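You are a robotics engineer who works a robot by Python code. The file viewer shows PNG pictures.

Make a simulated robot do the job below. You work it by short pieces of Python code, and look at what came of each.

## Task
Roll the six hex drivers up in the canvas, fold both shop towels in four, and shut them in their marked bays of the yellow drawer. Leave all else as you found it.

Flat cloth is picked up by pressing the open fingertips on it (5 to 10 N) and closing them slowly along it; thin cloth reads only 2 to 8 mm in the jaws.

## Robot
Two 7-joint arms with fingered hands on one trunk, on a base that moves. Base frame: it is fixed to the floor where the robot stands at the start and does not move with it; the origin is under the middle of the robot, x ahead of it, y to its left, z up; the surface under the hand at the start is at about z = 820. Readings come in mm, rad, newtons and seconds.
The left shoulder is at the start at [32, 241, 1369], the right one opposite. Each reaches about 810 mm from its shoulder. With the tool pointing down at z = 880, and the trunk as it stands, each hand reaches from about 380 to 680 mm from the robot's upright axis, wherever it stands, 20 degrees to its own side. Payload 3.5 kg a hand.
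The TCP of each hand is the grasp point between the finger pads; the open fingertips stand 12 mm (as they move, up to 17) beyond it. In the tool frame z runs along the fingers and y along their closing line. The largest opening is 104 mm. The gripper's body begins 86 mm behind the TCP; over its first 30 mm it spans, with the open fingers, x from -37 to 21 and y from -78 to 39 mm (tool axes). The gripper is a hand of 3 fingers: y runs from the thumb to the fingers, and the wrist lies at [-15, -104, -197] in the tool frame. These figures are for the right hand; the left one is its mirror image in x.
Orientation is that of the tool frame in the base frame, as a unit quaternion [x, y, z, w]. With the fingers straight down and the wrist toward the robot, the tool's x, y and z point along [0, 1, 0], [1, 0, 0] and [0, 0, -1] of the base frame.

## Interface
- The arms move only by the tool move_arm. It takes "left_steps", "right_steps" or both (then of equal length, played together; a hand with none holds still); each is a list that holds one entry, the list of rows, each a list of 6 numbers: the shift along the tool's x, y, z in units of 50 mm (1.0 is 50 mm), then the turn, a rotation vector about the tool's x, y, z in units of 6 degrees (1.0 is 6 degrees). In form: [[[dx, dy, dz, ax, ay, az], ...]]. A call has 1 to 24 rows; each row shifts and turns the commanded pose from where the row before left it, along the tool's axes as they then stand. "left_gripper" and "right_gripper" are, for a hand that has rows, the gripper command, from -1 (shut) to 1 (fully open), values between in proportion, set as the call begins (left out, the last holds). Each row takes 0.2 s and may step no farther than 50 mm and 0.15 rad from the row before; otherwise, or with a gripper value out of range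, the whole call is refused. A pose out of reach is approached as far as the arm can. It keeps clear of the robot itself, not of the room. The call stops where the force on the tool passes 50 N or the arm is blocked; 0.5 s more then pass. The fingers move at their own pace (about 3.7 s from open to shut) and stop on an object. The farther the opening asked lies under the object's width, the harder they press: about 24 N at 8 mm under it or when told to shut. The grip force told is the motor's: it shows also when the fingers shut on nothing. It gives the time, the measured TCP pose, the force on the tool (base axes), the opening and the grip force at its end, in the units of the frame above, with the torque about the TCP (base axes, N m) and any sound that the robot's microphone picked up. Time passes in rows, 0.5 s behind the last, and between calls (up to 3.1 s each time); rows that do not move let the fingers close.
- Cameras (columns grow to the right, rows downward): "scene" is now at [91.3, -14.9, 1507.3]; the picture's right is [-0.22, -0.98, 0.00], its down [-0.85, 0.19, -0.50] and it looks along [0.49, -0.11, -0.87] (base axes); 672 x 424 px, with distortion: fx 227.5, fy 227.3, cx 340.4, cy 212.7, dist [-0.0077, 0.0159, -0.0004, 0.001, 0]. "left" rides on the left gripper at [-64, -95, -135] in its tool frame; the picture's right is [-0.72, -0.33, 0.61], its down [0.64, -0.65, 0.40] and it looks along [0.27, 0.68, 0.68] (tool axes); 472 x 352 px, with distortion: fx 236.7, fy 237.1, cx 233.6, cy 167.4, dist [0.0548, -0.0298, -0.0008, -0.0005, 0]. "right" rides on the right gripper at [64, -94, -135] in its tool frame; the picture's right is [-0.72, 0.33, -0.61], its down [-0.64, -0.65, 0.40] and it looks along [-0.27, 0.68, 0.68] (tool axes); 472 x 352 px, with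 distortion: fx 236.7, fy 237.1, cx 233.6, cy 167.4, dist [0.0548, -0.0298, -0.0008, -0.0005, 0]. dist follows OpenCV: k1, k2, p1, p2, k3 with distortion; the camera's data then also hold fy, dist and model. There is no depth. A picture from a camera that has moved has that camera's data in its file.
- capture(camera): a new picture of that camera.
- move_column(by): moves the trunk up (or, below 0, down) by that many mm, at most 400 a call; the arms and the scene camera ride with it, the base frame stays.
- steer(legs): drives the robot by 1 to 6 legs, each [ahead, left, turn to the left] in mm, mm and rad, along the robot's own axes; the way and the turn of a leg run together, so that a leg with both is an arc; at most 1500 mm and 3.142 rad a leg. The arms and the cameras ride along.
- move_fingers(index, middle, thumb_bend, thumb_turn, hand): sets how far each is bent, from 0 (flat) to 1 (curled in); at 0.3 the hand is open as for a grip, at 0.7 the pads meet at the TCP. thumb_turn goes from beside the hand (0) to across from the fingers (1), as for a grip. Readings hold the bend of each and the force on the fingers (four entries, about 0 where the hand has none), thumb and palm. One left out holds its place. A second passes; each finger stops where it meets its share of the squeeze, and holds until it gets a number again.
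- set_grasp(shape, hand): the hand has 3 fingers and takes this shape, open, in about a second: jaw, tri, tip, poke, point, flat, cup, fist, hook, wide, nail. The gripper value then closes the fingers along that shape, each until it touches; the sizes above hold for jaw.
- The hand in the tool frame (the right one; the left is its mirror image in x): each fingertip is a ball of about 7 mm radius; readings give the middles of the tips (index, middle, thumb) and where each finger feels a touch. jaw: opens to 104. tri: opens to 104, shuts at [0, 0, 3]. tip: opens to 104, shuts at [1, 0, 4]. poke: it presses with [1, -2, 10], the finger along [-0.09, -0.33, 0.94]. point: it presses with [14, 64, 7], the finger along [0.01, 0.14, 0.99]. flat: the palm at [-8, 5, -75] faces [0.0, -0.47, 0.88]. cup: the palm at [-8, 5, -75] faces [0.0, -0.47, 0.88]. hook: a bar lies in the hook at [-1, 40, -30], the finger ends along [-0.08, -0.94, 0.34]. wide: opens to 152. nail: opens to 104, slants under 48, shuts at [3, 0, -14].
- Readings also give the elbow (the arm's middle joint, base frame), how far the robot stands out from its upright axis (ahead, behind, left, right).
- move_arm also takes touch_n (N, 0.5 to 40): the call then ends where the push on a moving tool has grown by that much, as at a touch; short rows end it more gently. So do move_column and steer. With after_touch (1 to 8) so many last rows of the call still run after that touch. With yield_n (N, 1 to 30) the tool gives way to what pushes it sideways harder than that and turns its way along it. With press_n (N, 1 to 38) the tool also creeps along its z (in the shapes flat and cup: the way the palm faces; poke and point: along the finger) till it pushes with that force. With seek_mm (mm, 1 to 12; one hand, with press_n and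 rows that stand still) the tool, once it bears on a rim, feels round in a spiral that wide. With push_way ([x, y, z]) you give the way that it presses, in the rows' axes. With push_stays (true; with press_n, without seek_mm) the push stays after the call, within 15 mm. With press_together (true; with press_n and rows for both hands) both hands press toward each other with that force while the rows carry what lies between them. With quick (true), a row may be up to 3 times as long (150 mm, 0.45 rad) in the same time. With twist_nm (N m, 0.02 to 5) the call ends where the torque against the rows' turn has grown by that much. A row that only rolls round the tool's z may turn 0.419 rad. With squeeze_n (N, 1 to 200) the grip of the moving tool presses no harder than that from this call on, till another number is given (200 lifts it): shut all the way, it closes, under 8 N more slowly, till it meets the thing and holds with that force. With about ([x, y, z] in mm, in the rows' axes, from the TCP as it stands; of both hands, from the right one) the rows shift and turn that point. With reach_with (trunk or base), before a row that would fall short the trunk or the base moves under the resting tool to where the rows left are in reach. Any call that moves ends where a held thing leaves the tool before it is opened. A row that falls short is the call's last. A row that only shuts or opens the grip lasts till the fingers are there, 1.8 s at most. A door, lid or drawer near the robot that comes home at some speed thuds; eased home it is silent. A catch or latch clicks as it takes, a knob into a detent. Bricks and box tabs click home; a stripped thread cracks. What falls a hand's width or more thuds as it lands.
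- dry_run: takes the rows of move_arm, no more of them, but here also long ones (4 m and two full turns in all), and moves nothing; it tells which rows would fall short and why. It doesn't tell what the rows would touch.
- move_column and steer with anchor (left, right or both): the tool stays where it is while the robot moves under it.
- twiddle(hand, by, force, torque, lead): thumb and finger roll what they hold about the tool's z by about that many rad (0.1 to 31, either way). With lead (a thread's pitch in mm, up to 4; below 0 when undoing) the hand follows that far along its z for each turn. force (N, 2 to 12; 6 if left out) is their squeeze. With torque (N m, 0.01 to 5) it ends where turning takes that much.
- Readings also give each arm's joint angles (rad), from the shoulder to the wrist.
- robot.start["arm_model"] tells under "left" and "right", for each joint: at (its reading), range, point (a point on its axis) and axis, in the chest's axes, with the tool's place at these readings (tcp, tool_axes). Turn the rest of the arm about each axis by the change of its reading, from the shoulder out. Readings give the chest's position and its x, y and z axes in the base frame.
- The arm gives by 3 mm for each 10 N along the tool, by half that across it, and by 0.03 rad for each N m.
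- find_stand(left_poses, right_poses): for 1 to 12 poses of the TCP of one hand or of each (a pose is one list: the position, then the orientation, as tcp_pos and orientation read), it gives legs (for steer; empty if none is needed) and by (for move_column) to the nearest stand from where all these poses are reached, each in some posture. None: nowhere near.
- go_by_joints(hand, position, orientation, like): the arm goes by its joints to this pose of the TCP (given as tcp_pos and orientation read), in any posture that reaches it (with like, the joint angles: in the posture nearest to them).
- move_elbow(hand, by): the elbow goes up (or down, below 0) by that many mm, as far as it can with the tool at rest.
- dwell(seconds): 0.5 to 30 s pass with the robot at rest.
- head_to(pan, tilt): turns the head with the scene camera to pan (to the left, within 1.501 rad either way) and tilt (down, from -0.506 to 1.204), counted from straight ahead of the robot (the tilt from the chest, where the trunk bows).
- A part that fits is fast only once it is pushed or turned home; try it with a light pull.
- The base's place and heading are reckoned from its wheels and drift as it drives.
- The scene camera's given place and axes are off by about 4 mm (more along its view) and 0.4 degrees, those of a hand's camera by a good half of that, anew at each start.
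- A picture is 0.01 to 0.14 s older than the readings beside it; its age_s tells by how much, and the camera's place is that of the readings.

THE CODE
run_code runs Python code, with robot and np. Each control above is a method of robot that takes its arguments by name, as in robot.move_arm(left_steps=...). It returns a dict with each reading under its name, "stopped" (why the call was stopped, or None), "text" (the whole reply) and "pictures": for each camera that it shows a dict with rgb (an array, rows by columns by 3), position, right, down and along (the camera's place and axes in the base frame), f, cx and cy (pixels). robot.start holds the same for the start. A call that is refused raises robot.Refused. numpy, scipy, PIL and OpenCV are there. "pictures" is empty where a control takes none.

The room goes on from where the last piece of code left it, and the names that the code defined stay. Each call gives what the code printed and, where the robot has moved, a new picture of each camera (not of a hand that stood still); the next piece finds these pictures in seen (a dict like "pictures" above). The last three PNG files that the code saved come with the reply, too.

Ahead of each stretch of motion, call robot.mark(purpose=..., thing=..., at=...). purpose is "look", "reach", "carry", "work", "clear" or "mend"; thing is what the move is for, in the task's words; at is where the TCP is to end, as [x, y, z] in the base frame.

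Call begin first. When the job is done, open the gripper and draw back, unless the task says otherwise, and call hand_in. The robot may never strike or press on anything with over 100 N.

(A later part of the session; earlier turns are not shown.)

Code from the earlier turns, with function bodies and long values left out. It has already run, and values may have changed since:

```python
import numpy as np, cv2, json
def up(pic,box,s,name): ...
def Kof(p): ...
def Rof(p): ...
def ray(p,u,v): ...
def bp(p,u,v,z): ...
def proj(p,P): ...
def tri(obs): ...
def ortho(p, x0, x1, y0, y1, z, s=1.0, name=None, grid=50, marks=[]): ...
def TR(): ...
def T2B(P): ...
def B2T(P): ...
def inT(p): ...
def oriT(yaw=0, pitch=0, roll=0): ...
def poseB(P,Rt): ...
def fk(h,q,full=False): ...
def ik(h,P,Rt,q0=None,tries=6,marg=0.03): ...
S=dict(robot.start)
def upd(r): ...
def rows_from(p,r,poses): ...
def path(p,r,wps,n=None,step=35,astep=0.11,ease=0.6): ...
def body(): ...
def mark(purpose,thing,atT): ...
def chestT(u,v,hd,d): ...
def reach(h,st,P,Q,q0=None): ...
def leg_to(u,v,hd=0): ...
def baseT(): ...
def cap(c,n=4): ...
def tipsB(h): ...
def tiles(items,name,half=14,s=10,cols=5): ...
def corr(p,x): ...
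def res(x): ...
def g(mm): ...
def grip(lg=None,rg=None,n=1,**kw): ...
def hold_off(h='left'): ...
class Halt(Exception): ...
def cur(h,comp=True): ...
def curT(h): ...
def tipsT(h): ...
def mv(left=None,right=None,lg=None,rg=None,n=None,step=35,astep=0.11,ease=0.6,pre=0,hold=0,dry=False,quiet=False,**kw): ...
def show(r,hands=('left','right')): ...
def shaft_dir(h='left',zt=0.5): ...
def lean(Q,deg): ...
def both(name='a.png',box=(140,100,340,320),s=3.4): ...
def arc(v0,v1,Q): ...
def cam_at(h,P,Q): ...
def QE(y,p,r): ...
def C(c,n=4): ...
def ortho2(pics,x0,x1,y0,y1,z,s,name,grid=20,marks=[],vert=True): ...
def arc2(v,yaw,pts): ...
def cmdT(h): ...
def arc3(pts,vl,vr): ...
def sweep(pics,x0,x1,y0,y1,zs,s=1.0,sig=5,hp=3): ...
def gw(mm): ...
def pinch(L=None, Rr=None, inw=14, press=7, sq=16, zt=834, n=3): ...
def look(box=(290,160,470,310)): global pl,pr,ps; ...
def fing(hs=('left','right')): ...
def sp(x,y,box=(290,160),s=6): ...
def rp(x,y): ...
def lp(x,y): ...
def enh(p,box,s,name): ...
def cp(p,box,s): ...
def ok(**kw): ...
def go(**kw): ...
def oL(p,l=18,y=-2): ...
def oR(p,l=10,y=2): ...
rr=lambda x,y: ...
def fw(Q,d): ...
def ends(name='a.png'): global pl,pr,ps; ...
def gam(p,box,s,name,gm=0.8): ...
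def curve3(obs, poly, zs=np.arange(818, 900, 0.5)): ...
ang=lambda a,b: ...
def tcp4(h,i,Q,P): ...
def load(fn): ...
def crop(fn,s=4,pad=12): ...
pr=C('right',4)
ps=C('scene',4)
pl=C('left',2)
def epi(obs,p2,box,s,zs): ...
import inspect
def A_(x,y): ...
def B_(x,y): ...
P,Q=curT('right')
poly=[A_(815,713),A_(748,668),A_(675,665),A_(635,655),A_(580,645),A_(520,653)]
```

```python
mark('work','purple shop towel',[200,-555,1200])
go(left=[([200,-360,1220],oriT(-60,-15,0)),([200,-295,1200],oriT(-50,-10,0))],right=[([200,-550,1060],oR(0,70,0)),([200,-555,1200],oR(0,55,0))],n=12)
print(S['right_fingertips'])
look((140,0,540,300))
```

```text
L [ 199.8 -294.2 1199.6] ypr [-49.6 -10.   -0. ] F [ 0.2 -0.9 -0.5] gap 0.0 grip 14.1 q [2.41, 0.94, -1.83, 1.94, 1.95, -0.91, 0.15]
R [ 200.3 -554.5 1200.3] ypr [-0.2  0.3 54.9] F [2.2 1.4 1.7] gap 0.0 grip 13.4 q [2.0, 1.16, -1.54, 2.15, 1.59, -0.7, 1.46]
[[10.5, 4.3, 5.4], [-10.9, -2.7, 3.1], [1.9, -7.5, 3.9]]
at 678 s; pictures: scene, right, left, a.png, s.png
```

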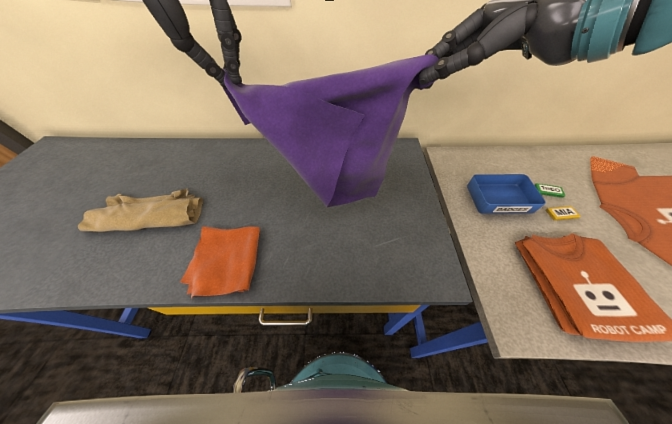

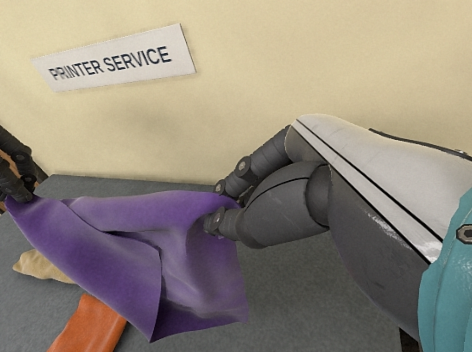

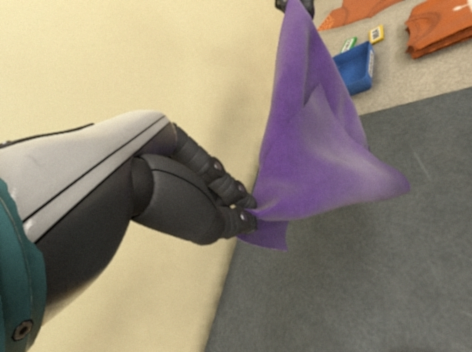

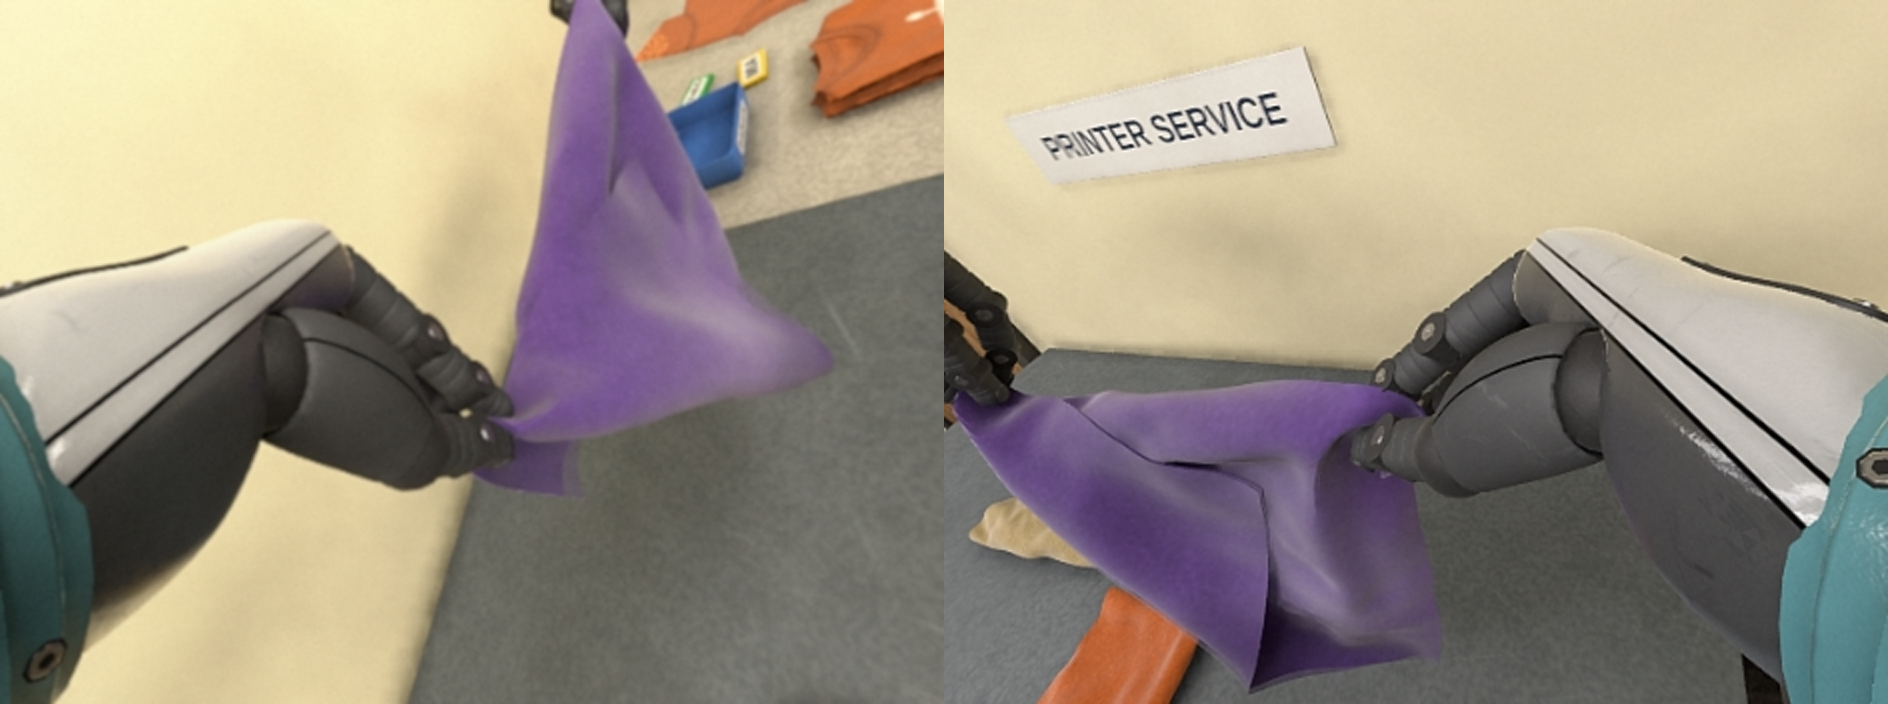

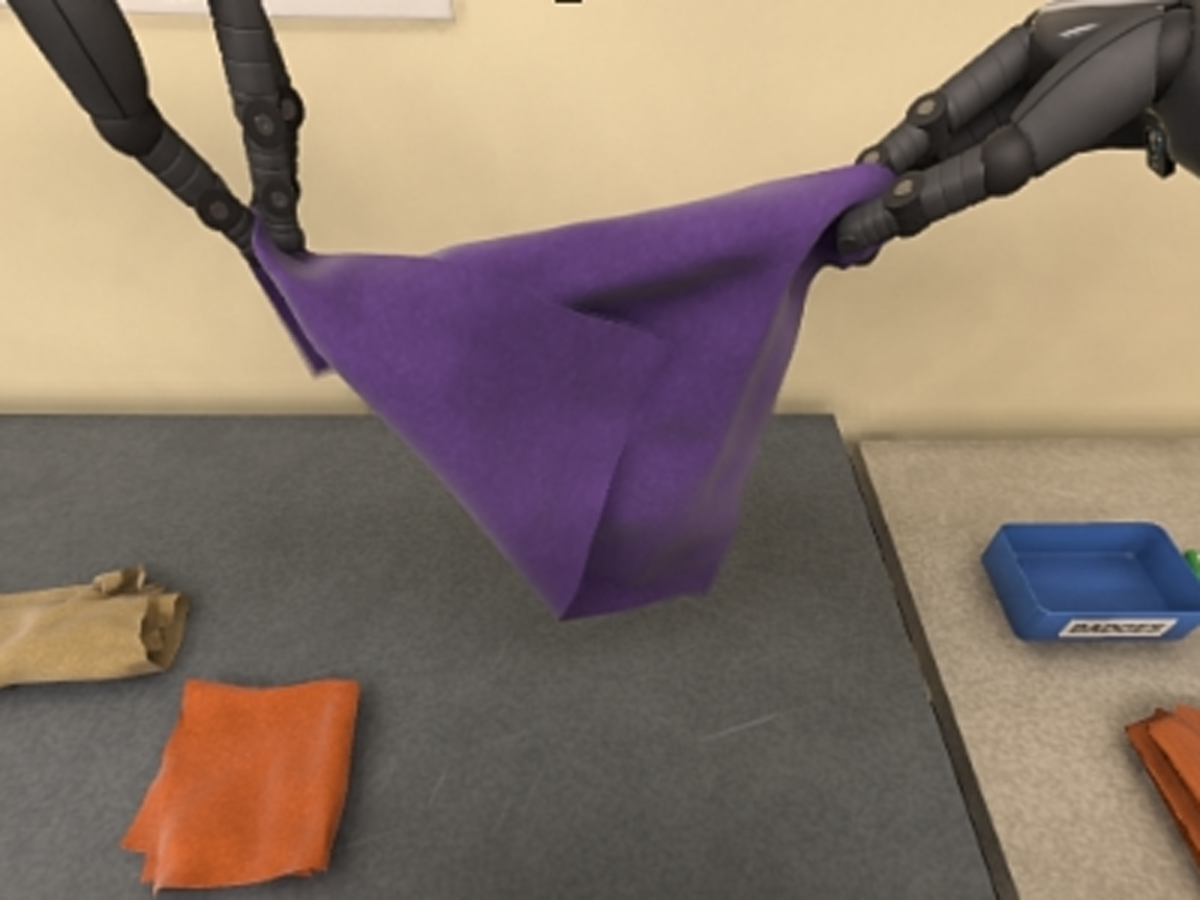

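```python
def sp(x,y,box=(140,0),s=3): return (ps,box[0]+(x+.5)/s-.5,box[1]+(y+.5)/s-.5)
print('Cb',tri([sp(662,337),rp(1262,489),lp(632,160)]))
print('fold',tri([sp(563,618),rp(1252,692)]),tri([sp(563,618),lp(832,360)]))
print('Cd',tri([sp(708,592),rp(1438,658)]))
print('Ctop',tri([sp(316,376),lp(583,495)]))
gam(pr,(0,170,270,352),5,'b.png',0.65)
gam(pl,(220,0,430,260),4,'c.png',0.8)
```

```text
Cb (array([ 190.6, -472.7, 1153.4]), [[1.4, -1.0], [-1.2, 0.7], [-0.0, 1.8]])
fold (array([ 136.3, -417.9,  994. ]), [[0.6, 0.7], [-0.6, -1.4]]) (array([ 128.6, -418.1, 1007.5]), [[0.3, -0.5], [0.8, 0.6]])
Cd (array([ 195. , -519.8,  950.4]), [[-0.0, -0.0], [0.1, 0.1]])
Ctop (array([ 198.3, -290.6, 1126.1]), [[0.0, -0.0], [0.1, 0.1]])
at 678 s; pictures: b.png, c.png
```

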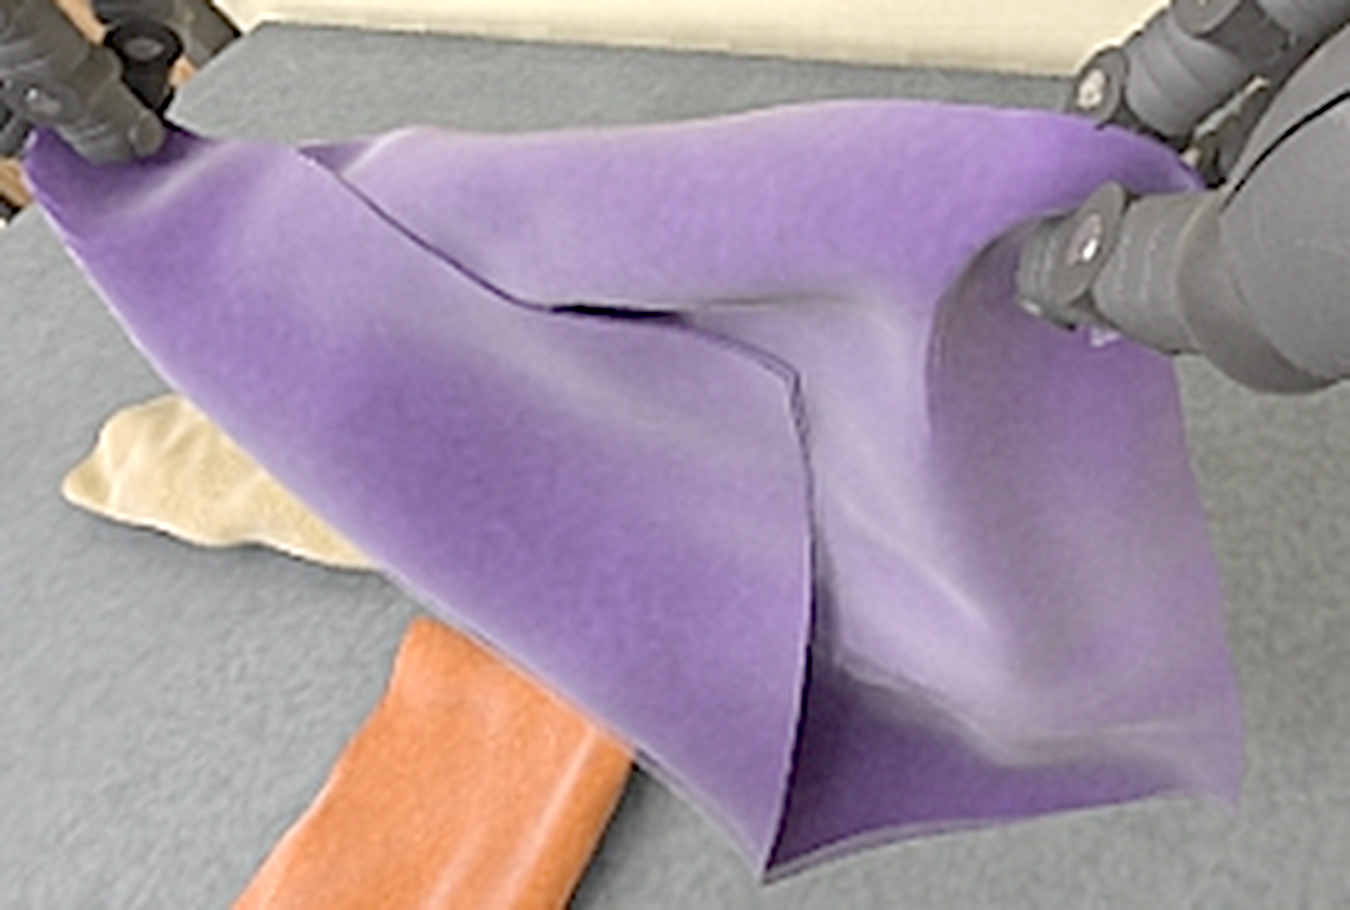

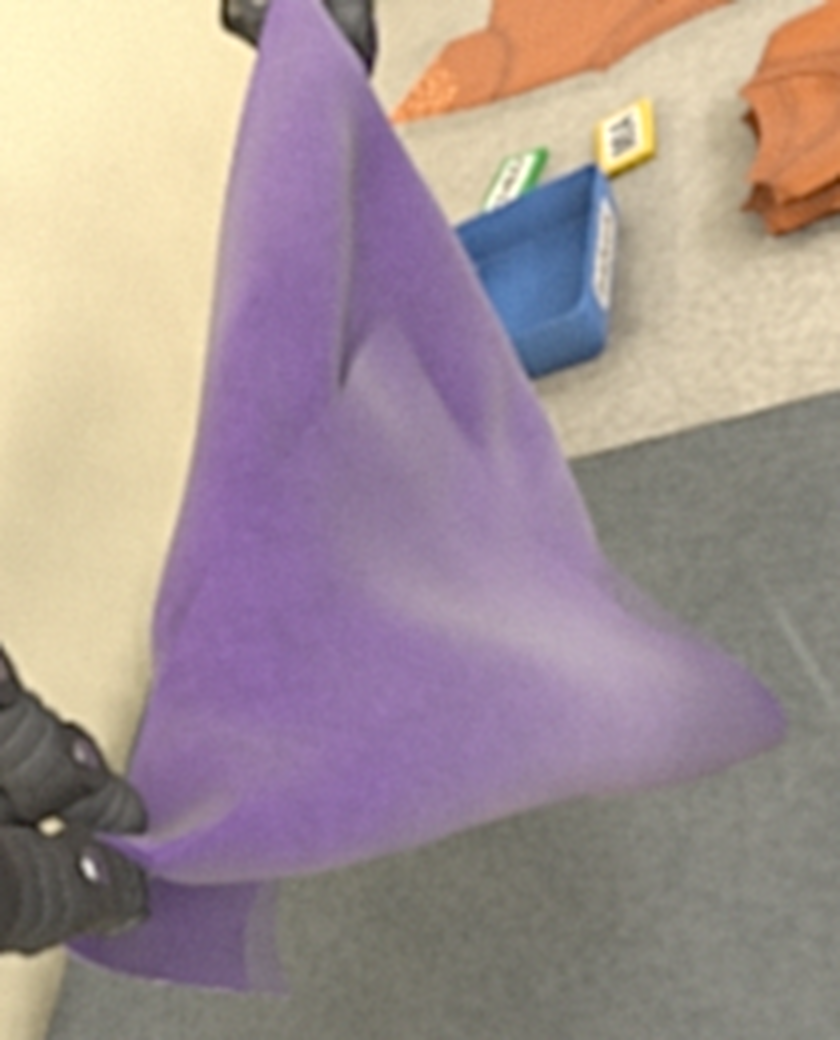

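```python
X,e=tri([(pr,111.5,231.3),sp(565,305),(pl,305,96)]); print(X,e)
X2,e=tri([(pr,135,232.5),sp(612,320)]); print(X2,e)
GL=curT('left')[0];GR=curT('right')[0]
for x in (X,X2): print(np.linalg.norm(x-GL),np.linalg.norm(x-GR),np.linalg.norm(GL-GR))
gam(pr,(70,200,190,280),10,'b.png',0.75)
gam(ps,(280,70,390,150),10,'c.png',0.75)
```

```text
[ 185.3 -427.1 1171.8] [[-2.4, 0.4], [2.2, -0.7], [-0.2, 2.7]]
[ 194.7 -445.6 1159.5] [[0.6, 1.1], [-0.4, -0.8]]
136.49057823410737 131.38513610925474 260.2416953526087
156.61388083256003 116.43044449767338 260.2416953526087
at 678 s; pictures: b.png, c.png
```

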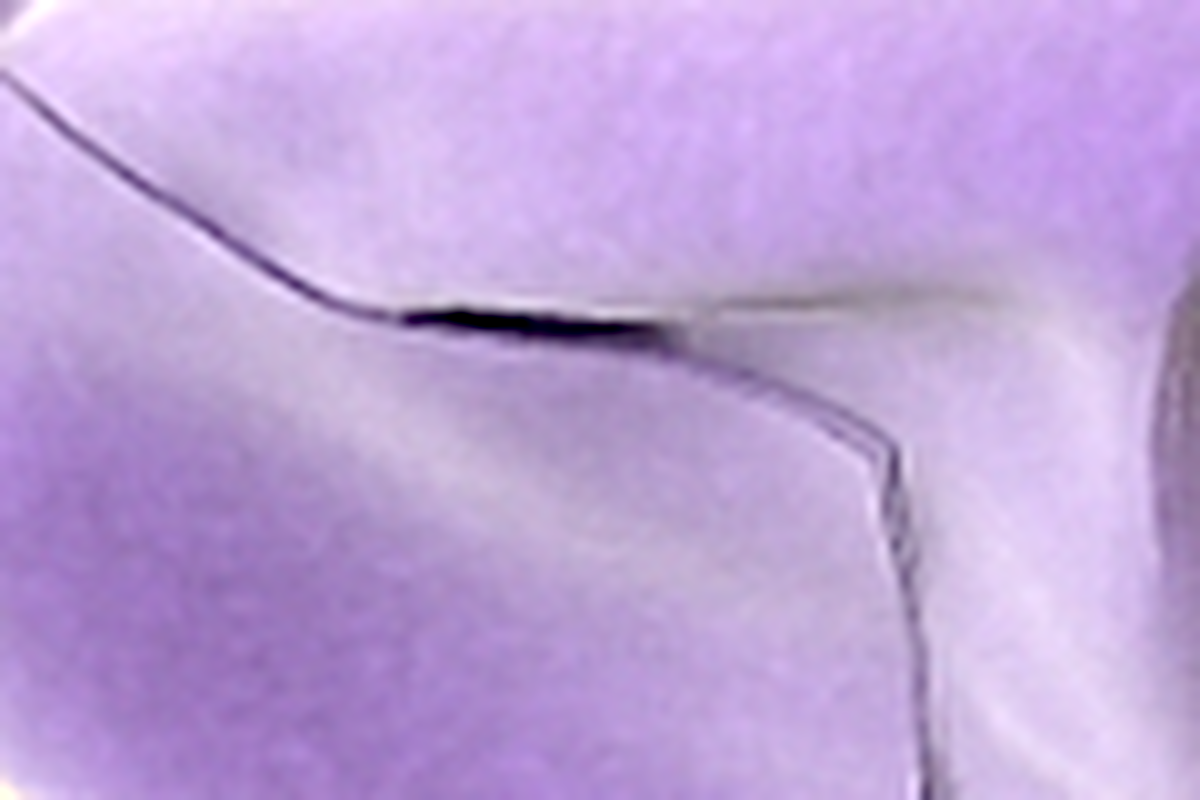

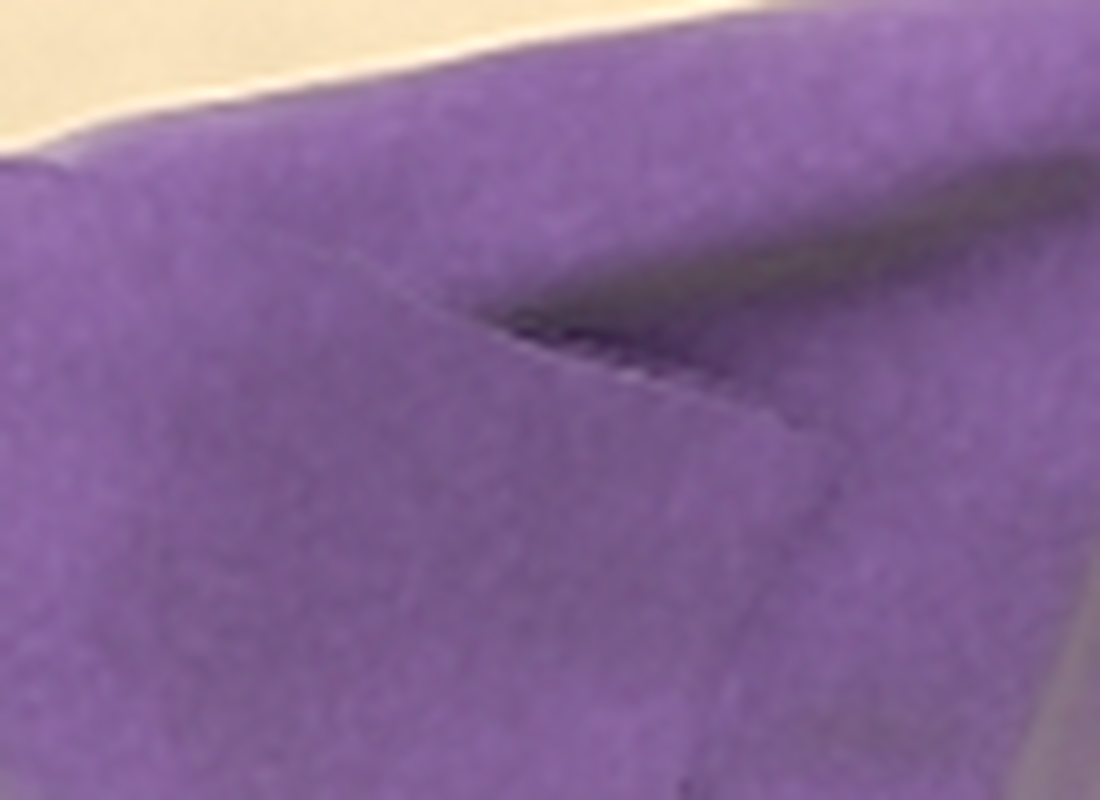

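```python
mark('work','purple shop towel',[200,-520,1280])
go(left=[([200,-330,1110],oL(0,25,-30)),([200,-385,1050],oL(0,45,-15))],right=[([200,-540,1240],oR(0,52,0)),([200,-520,1280],oR(0,50,0))],n=8,quiet=True)
mark('clear','purple shop towel',[200,-330,1020])
try:
    mv(left=[],lg=gw(50),n=3,quiet=True)
except Halt as e: print(e)
go(left=[([200,-335,1025],oL(0,60,0))],n=5)
look((180,0,500,300))
```

```text
Traceback (most recent call last):
  File "code233", line 2, in <module>
    go(left=[([200,-330,1110],oL(0,25,-30)),([200,-385,1050],oL(0,45,-15))],right=[([200,-540,1240],oR(0,52,0)),([200,-520,1280],oR(0,50,0))],n=8,quiet=True)
    ~~^^^^^^^^^^^^^^^^^^^^^^^^^^^^^^^^^^^^^^^^^^^^^^^^^^^^^^^^^^^^^^^^^^^^^^^^^^^^^^^^^^^^^^^^^^^^^^^^^^^^^^^^^^^^^^^^^^^^^^^^^^^^^^^^^^^^^^^^^^^^^^^^^^^^^^^
  File "code121", line 10, in go
    ok(**kw); return mv(**kw)
                     ~~^^^^^^
  File "code24", line 11, in mv
    a=np.array(rows[h]); assert np.linalg.norm(a[:,:3],axis=1).max()<=1.0 and np.linalg.norm(a[:,3:],axis=1).max()<=1.43,(h,np.linalg.norm(a[:,:3],axis=1).max(),np.linalg.norm(a[:,3:],axis=1).max())
                                ^^^^^^^^^^^^^^^^^^^^^^^^^^^^^^^^^^^^^^^^^^^^^^^^^^^^^^^^^^^^^^^^^^^^^^^^^^^^^^^^^^^^^^^^
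AssertionError: ('left', np.float64(0.5238465181484578), np.float64(1.4388741185469716))
at 679 s; pictures: scene
```

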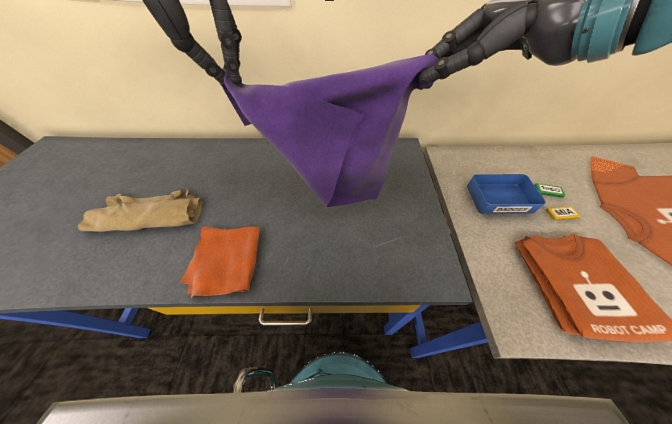

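```python
go(left=[([200,-330,1110],oL(0,25,-30)),([200,-385,1050],oL(0,45,-15))],right=[([200,-540,1240],oR(0,52,0)),([200,-520,1280],oR(0,50,0))],n=10,quiet=True)
mark('clear','purple shop towel',[200,-335,1025])
try:
    mv(left=[],lg=gw(50),n=3,quiet=True)
except Halt as e: print(e)
go(left=[([200,-335,1025],oL(0,60,0))],n=5)
look((180,0,500,300))
```

```text
L [ 199.5 -334.9 1025.4] ypr [ -0.3  -0.2 -60. ] F [-2.3 -2.2  1.9] gap 50.0 grip 0.0 q [1.53, 1.15, -1.7, 2.19, 0.64, -0.3, 2.01]
at 686 s; pictures: scene, right, left, a.png, s.png
```

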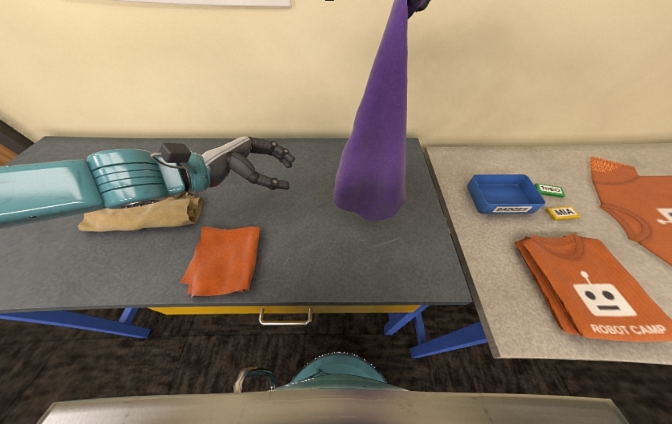

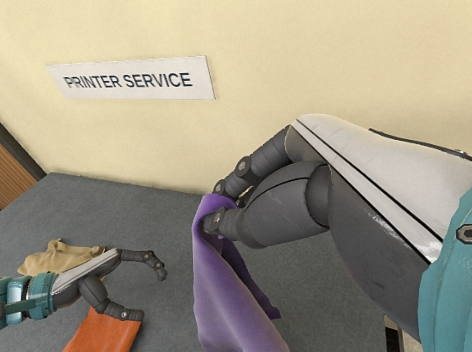

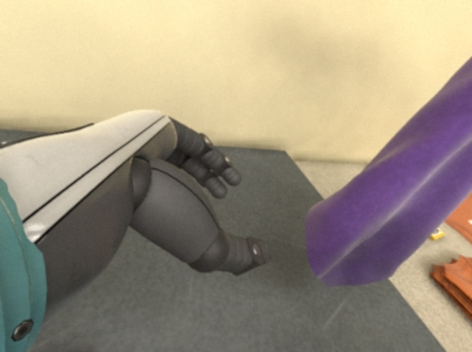

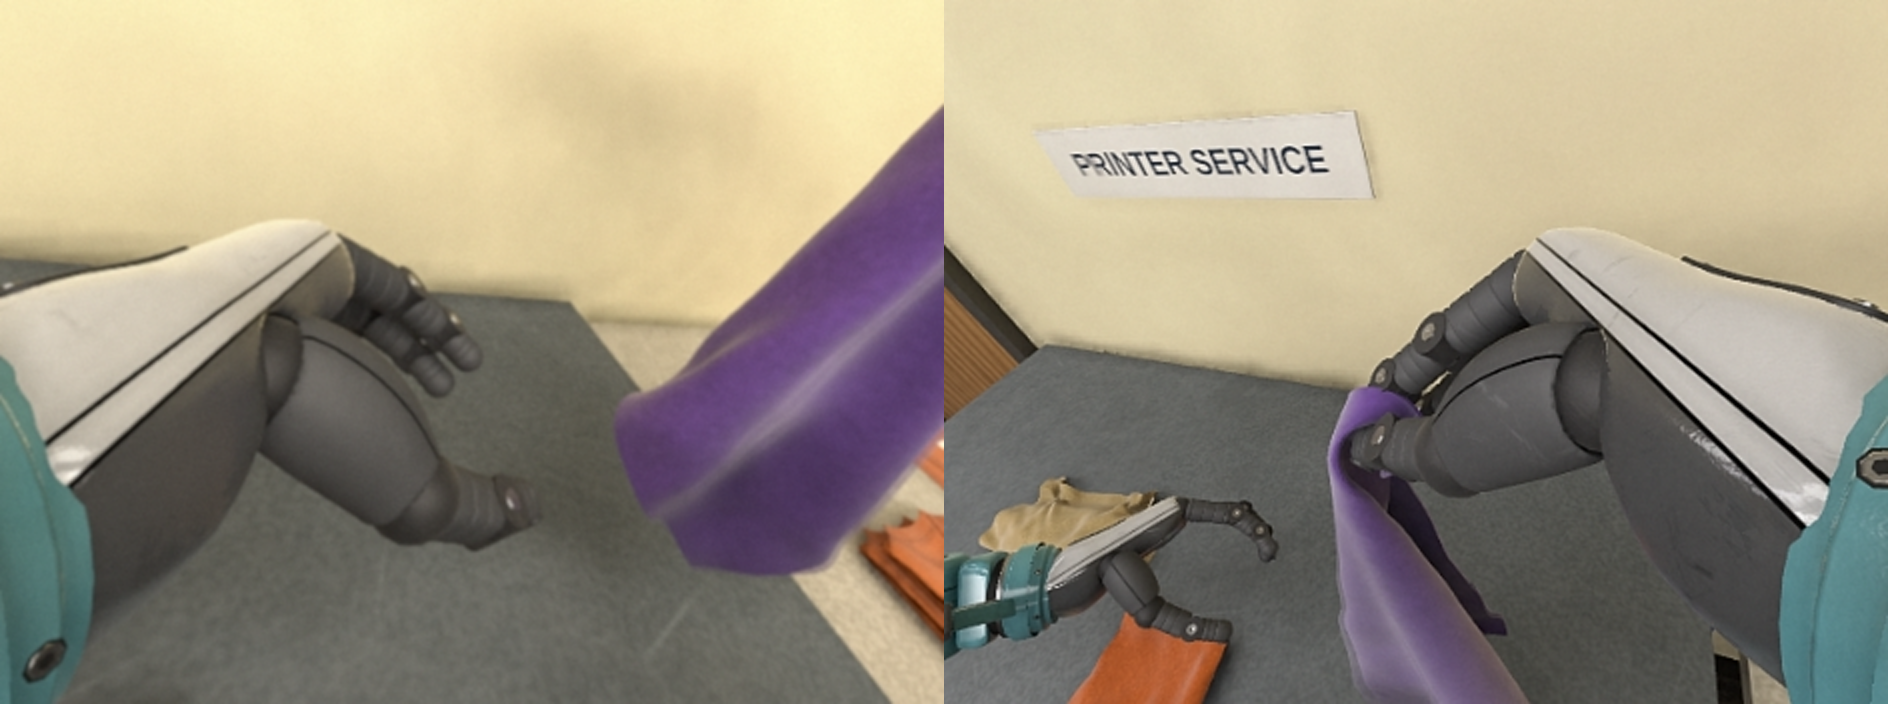

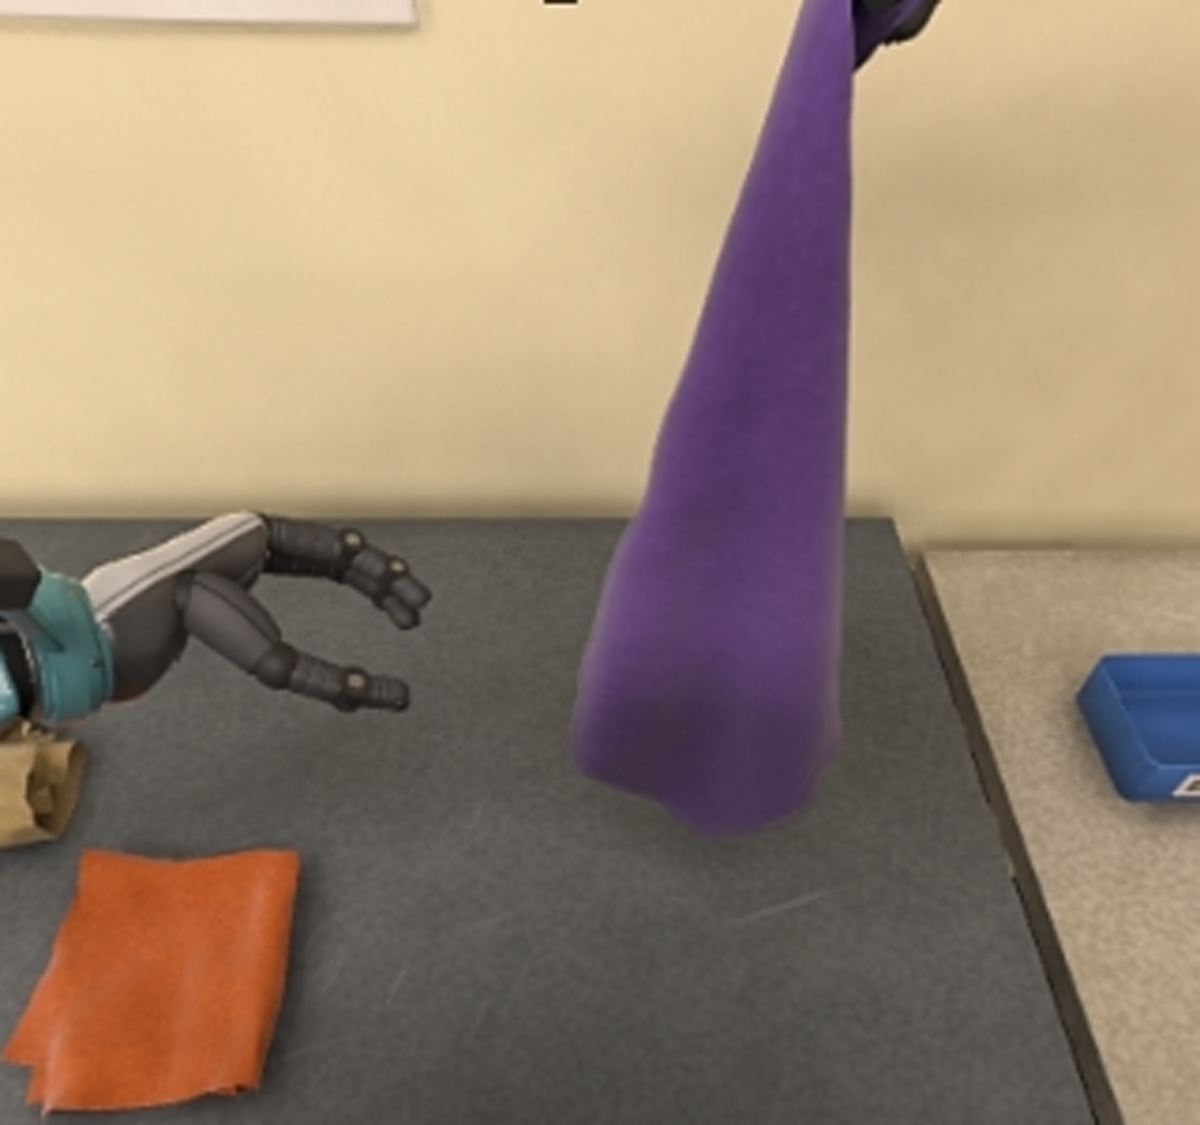

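```python
def sp(x,y,box=(180,0),s=3.75): return (ps,box[0]+(x+.5)/s-.5,box[1]+(y+.5)/s-.5)
poly=[sp(640,510),sp(600,600),sp(575,740),sp(585,772),sp(655,800),sp(700,833),sp(760,830),sp(810,800),sp(840,730)]
for x,y in((617,410),(625,470),(650,518),(690,565),(760,573),(825,568),(850,530)):
    print(x,y,curve3(lp(x,y),poly,zs=np.arange(830,1100,0.5)))
G=curT('right')[0]
o=rp(1505,633); d=ray(*o)
for t in range(300,480,20):
    X=pr['position']+d*t; print(t,X.round(0),np.linalg.norm(X-G).round(0), proj(ps,X)[0].round(0),(proj(pl,X)[0]*2).round(0))
gam(pr,(170,170,330,352),5,'b.png',0.6)
gam(pl,(280,40,472,310),4,'c.png',0.7)
```

```text
617 410 (array([ 219. , -435.7, 1002. ]), 0.06)
625 470 (array([ 192.3, -430.4,  988. ]), 0.07)
650 518 (array([ 228.6, -588.3,  839.5]), 0.05)
690 565 (array([ 171.5, -540.8,  890. ]), 0.0)
760 573 (array([ 128.4, -431.1, 1014.5]), 0.1)
825 568 (array([ 131.2, -540.7,  968.5]), 0.12)
850 530 (array([ 123.8, -430.9, 1053. ]), 0.09)
300 [ 193. -559. 1134.] 152.0 [416. 122.] [1002.  241.]
320 [ 199. -557. 1115.] 170.0 [411. 130.] [951. 269.]
340 [ 205. -555. 1096.] 188.0 [407. 138.] [904. 294.]
360 [ 211. -554. 1077.] 207.0 [403. 145.] [861. 317.]
380 [ 217. -552. 1058.] 225.0 [399. 152.] [823. 337.]
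400 [ 223. -550. 1039.] 245.0 [395. 157.] [789. 354.]
420 [ 229. -548. 1020.] 264.0 [392. 163.] [758. 371.]
440 [ 234. -547. 1001.] 283.0 [389. 168.] [730. 385.]
460 [ 240. -545.  982.] 302.0 [387. 172.] [704. 398.]
at 686 s; pictures: b.png, c.png
```

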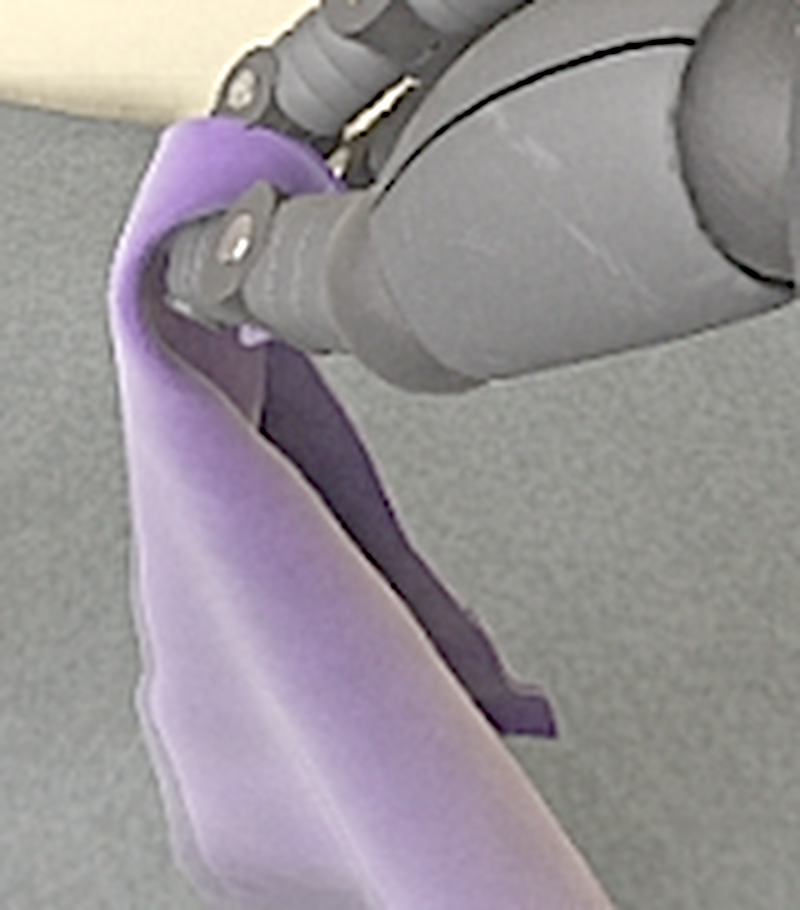

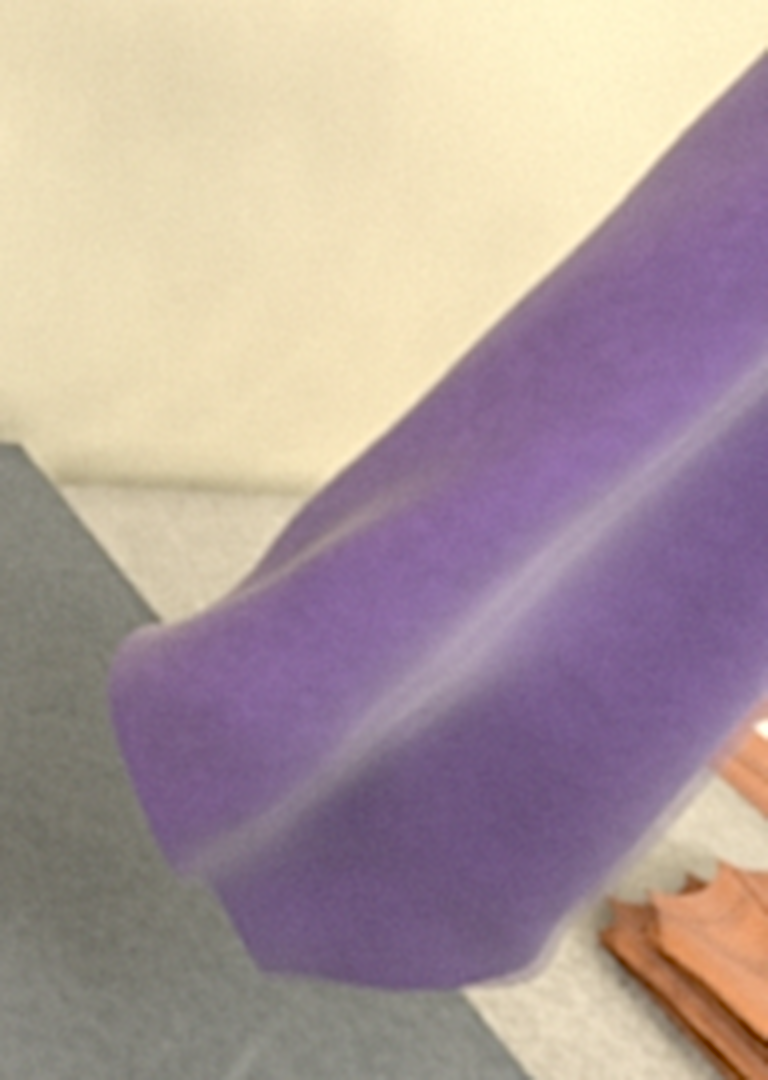

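```python
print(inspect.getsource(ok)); 
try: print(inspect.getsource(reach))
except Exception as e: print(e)
print([ (j['range']) for j in robot.start['arm_model']['right']['joints']] if 'joints' in robot.start['arm_model']['right'] else robot.start['arm_model']['right'])
print(S['right_joints'] if 'right_joints' in S else [k for k in S])
for P,Q,nm in [([220,-520,1270],oR(0,50,-45),'a'),([240,-520,1270],oR(0,50,-60),'b'),([260,-560,1260],oR(0,50,-75),'c'),([260,-560,1260],oR(0,70,-75),'d'),([260,-600,1260],oR(0,70,-90),'e'),([260,-480,1260],oR(0,80,-60),'f')]:
    print(nm); mv(right=[(P,Q)],n=16,dry=True)
```

```text
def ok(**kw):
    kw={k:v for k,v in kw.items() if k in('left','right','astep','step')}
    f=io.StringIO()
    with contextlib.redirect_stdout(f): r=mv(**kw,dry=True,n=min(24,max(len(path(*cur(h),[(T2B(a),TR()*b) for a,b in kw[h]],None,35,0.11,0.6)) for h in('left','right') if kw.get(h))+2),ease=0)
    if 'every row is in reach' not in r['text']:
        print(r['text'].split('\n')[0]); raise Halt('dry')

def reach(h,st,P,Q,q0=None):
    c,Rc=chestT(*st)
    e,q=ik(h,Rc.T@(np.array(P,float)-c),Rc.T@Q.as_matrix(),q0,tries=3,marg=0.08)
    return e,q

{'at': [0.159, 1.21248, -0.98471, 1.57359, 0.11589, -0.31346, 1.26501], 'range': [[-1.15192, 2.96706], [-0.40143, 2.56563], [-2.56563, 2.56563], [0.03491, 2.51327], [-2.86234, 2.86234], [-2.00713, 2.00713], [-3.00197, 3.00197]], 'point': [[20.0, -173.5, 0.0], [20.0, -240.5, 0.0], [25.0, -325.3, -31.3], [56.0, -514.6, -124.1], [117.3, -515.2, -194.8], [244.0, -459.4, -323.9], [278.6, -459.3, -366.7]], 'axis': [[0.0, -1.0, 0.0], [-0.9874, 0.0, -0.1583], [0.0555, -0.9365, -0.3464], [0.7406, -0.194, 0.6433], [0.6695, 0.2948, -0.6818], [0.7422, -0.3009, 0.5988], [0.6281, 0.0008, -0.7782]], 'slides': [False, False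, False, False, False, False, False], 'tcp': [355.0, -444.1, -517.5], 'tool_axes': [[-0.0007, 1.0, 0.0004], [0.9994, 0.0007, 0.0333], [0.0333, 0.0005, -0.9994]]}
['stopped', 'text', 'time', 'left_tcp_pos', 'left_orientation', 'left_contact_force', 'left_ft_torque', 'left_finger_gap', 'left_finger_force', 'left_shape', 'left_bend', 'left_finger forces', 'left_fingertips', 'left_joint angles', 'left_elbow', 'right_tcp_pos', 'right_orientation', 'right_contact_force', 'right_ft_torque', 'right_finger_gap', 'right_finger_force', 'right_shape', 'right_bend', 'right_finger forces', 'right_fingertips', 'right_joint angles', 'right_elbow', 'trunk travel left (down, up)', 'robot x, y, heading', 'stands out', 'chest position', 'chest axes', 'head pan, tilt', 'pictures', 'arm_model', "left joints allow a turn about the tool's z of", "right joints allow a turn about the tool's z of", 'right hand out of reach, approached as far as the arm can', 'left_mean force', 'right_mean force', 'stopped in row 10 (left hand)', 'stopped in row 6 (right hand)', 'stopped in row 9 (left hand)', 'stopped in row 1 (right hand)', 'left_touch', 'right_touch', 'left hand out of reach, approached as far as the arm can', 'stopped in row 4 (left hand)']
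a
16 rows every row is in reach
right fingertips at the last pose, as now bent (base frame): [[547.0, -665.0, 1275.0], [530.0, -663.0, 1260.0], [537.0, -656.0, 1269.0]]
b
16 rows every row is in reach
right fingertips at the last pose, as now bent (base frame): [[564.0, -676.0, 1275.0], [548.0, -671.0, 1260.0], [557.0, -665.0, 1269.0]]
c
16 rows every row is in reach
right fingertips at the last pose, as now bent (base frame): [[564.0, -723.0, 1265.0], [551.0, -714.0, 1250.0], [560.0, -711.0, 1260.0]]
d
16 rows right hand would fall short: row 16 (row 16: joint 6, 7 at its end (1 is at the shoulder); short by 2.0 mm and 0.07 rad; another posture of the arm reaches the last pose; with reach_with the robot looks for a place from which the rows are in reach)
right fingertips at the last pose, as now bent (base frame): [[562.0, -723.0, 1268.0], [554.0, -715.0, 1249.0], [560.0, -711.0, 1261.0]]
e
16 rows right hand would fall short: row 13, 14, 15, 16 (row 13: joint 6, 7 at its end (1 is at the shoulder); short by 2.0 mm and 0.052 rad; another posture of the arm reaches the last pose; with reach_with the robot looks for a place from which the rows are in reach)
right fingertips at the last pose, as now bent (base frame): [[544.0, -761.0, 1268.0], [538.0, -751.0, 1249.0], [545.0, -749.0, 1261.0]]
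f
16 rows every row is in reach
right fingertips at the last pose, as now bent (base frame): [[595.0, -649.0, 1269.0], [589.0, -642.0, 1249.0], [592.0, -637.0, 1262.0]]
at 690 s; pictures: scene
```

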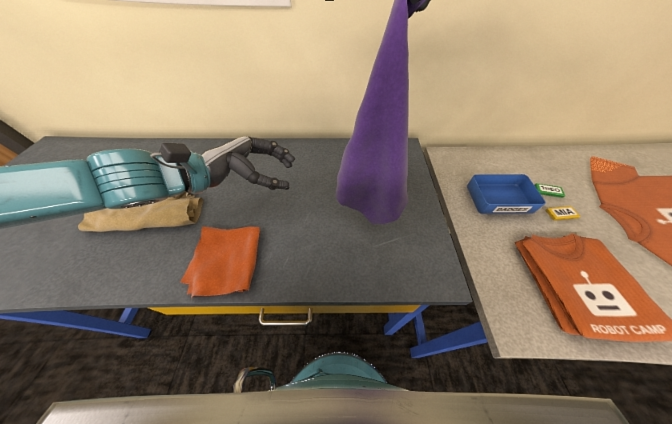

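```python
mark('work','purple shop towel',[240,-490,1280])
go(right=[([240,-490,1280],oR(0,50,-70))],n=12,hold=4)
look((200,0,520,300))
```

```text
R [ 240.6 -489.7 1280.6] ypr [-69.8  -0.3  50.5] F [1.2 1.7 0.1] gap 0.0 grip 13.9 q [2.47, 0.26, -1.7, 1.83, 1.32, -1.81, 2.94]
at 694 s; pictures: scene, right, a.png, s.png
```

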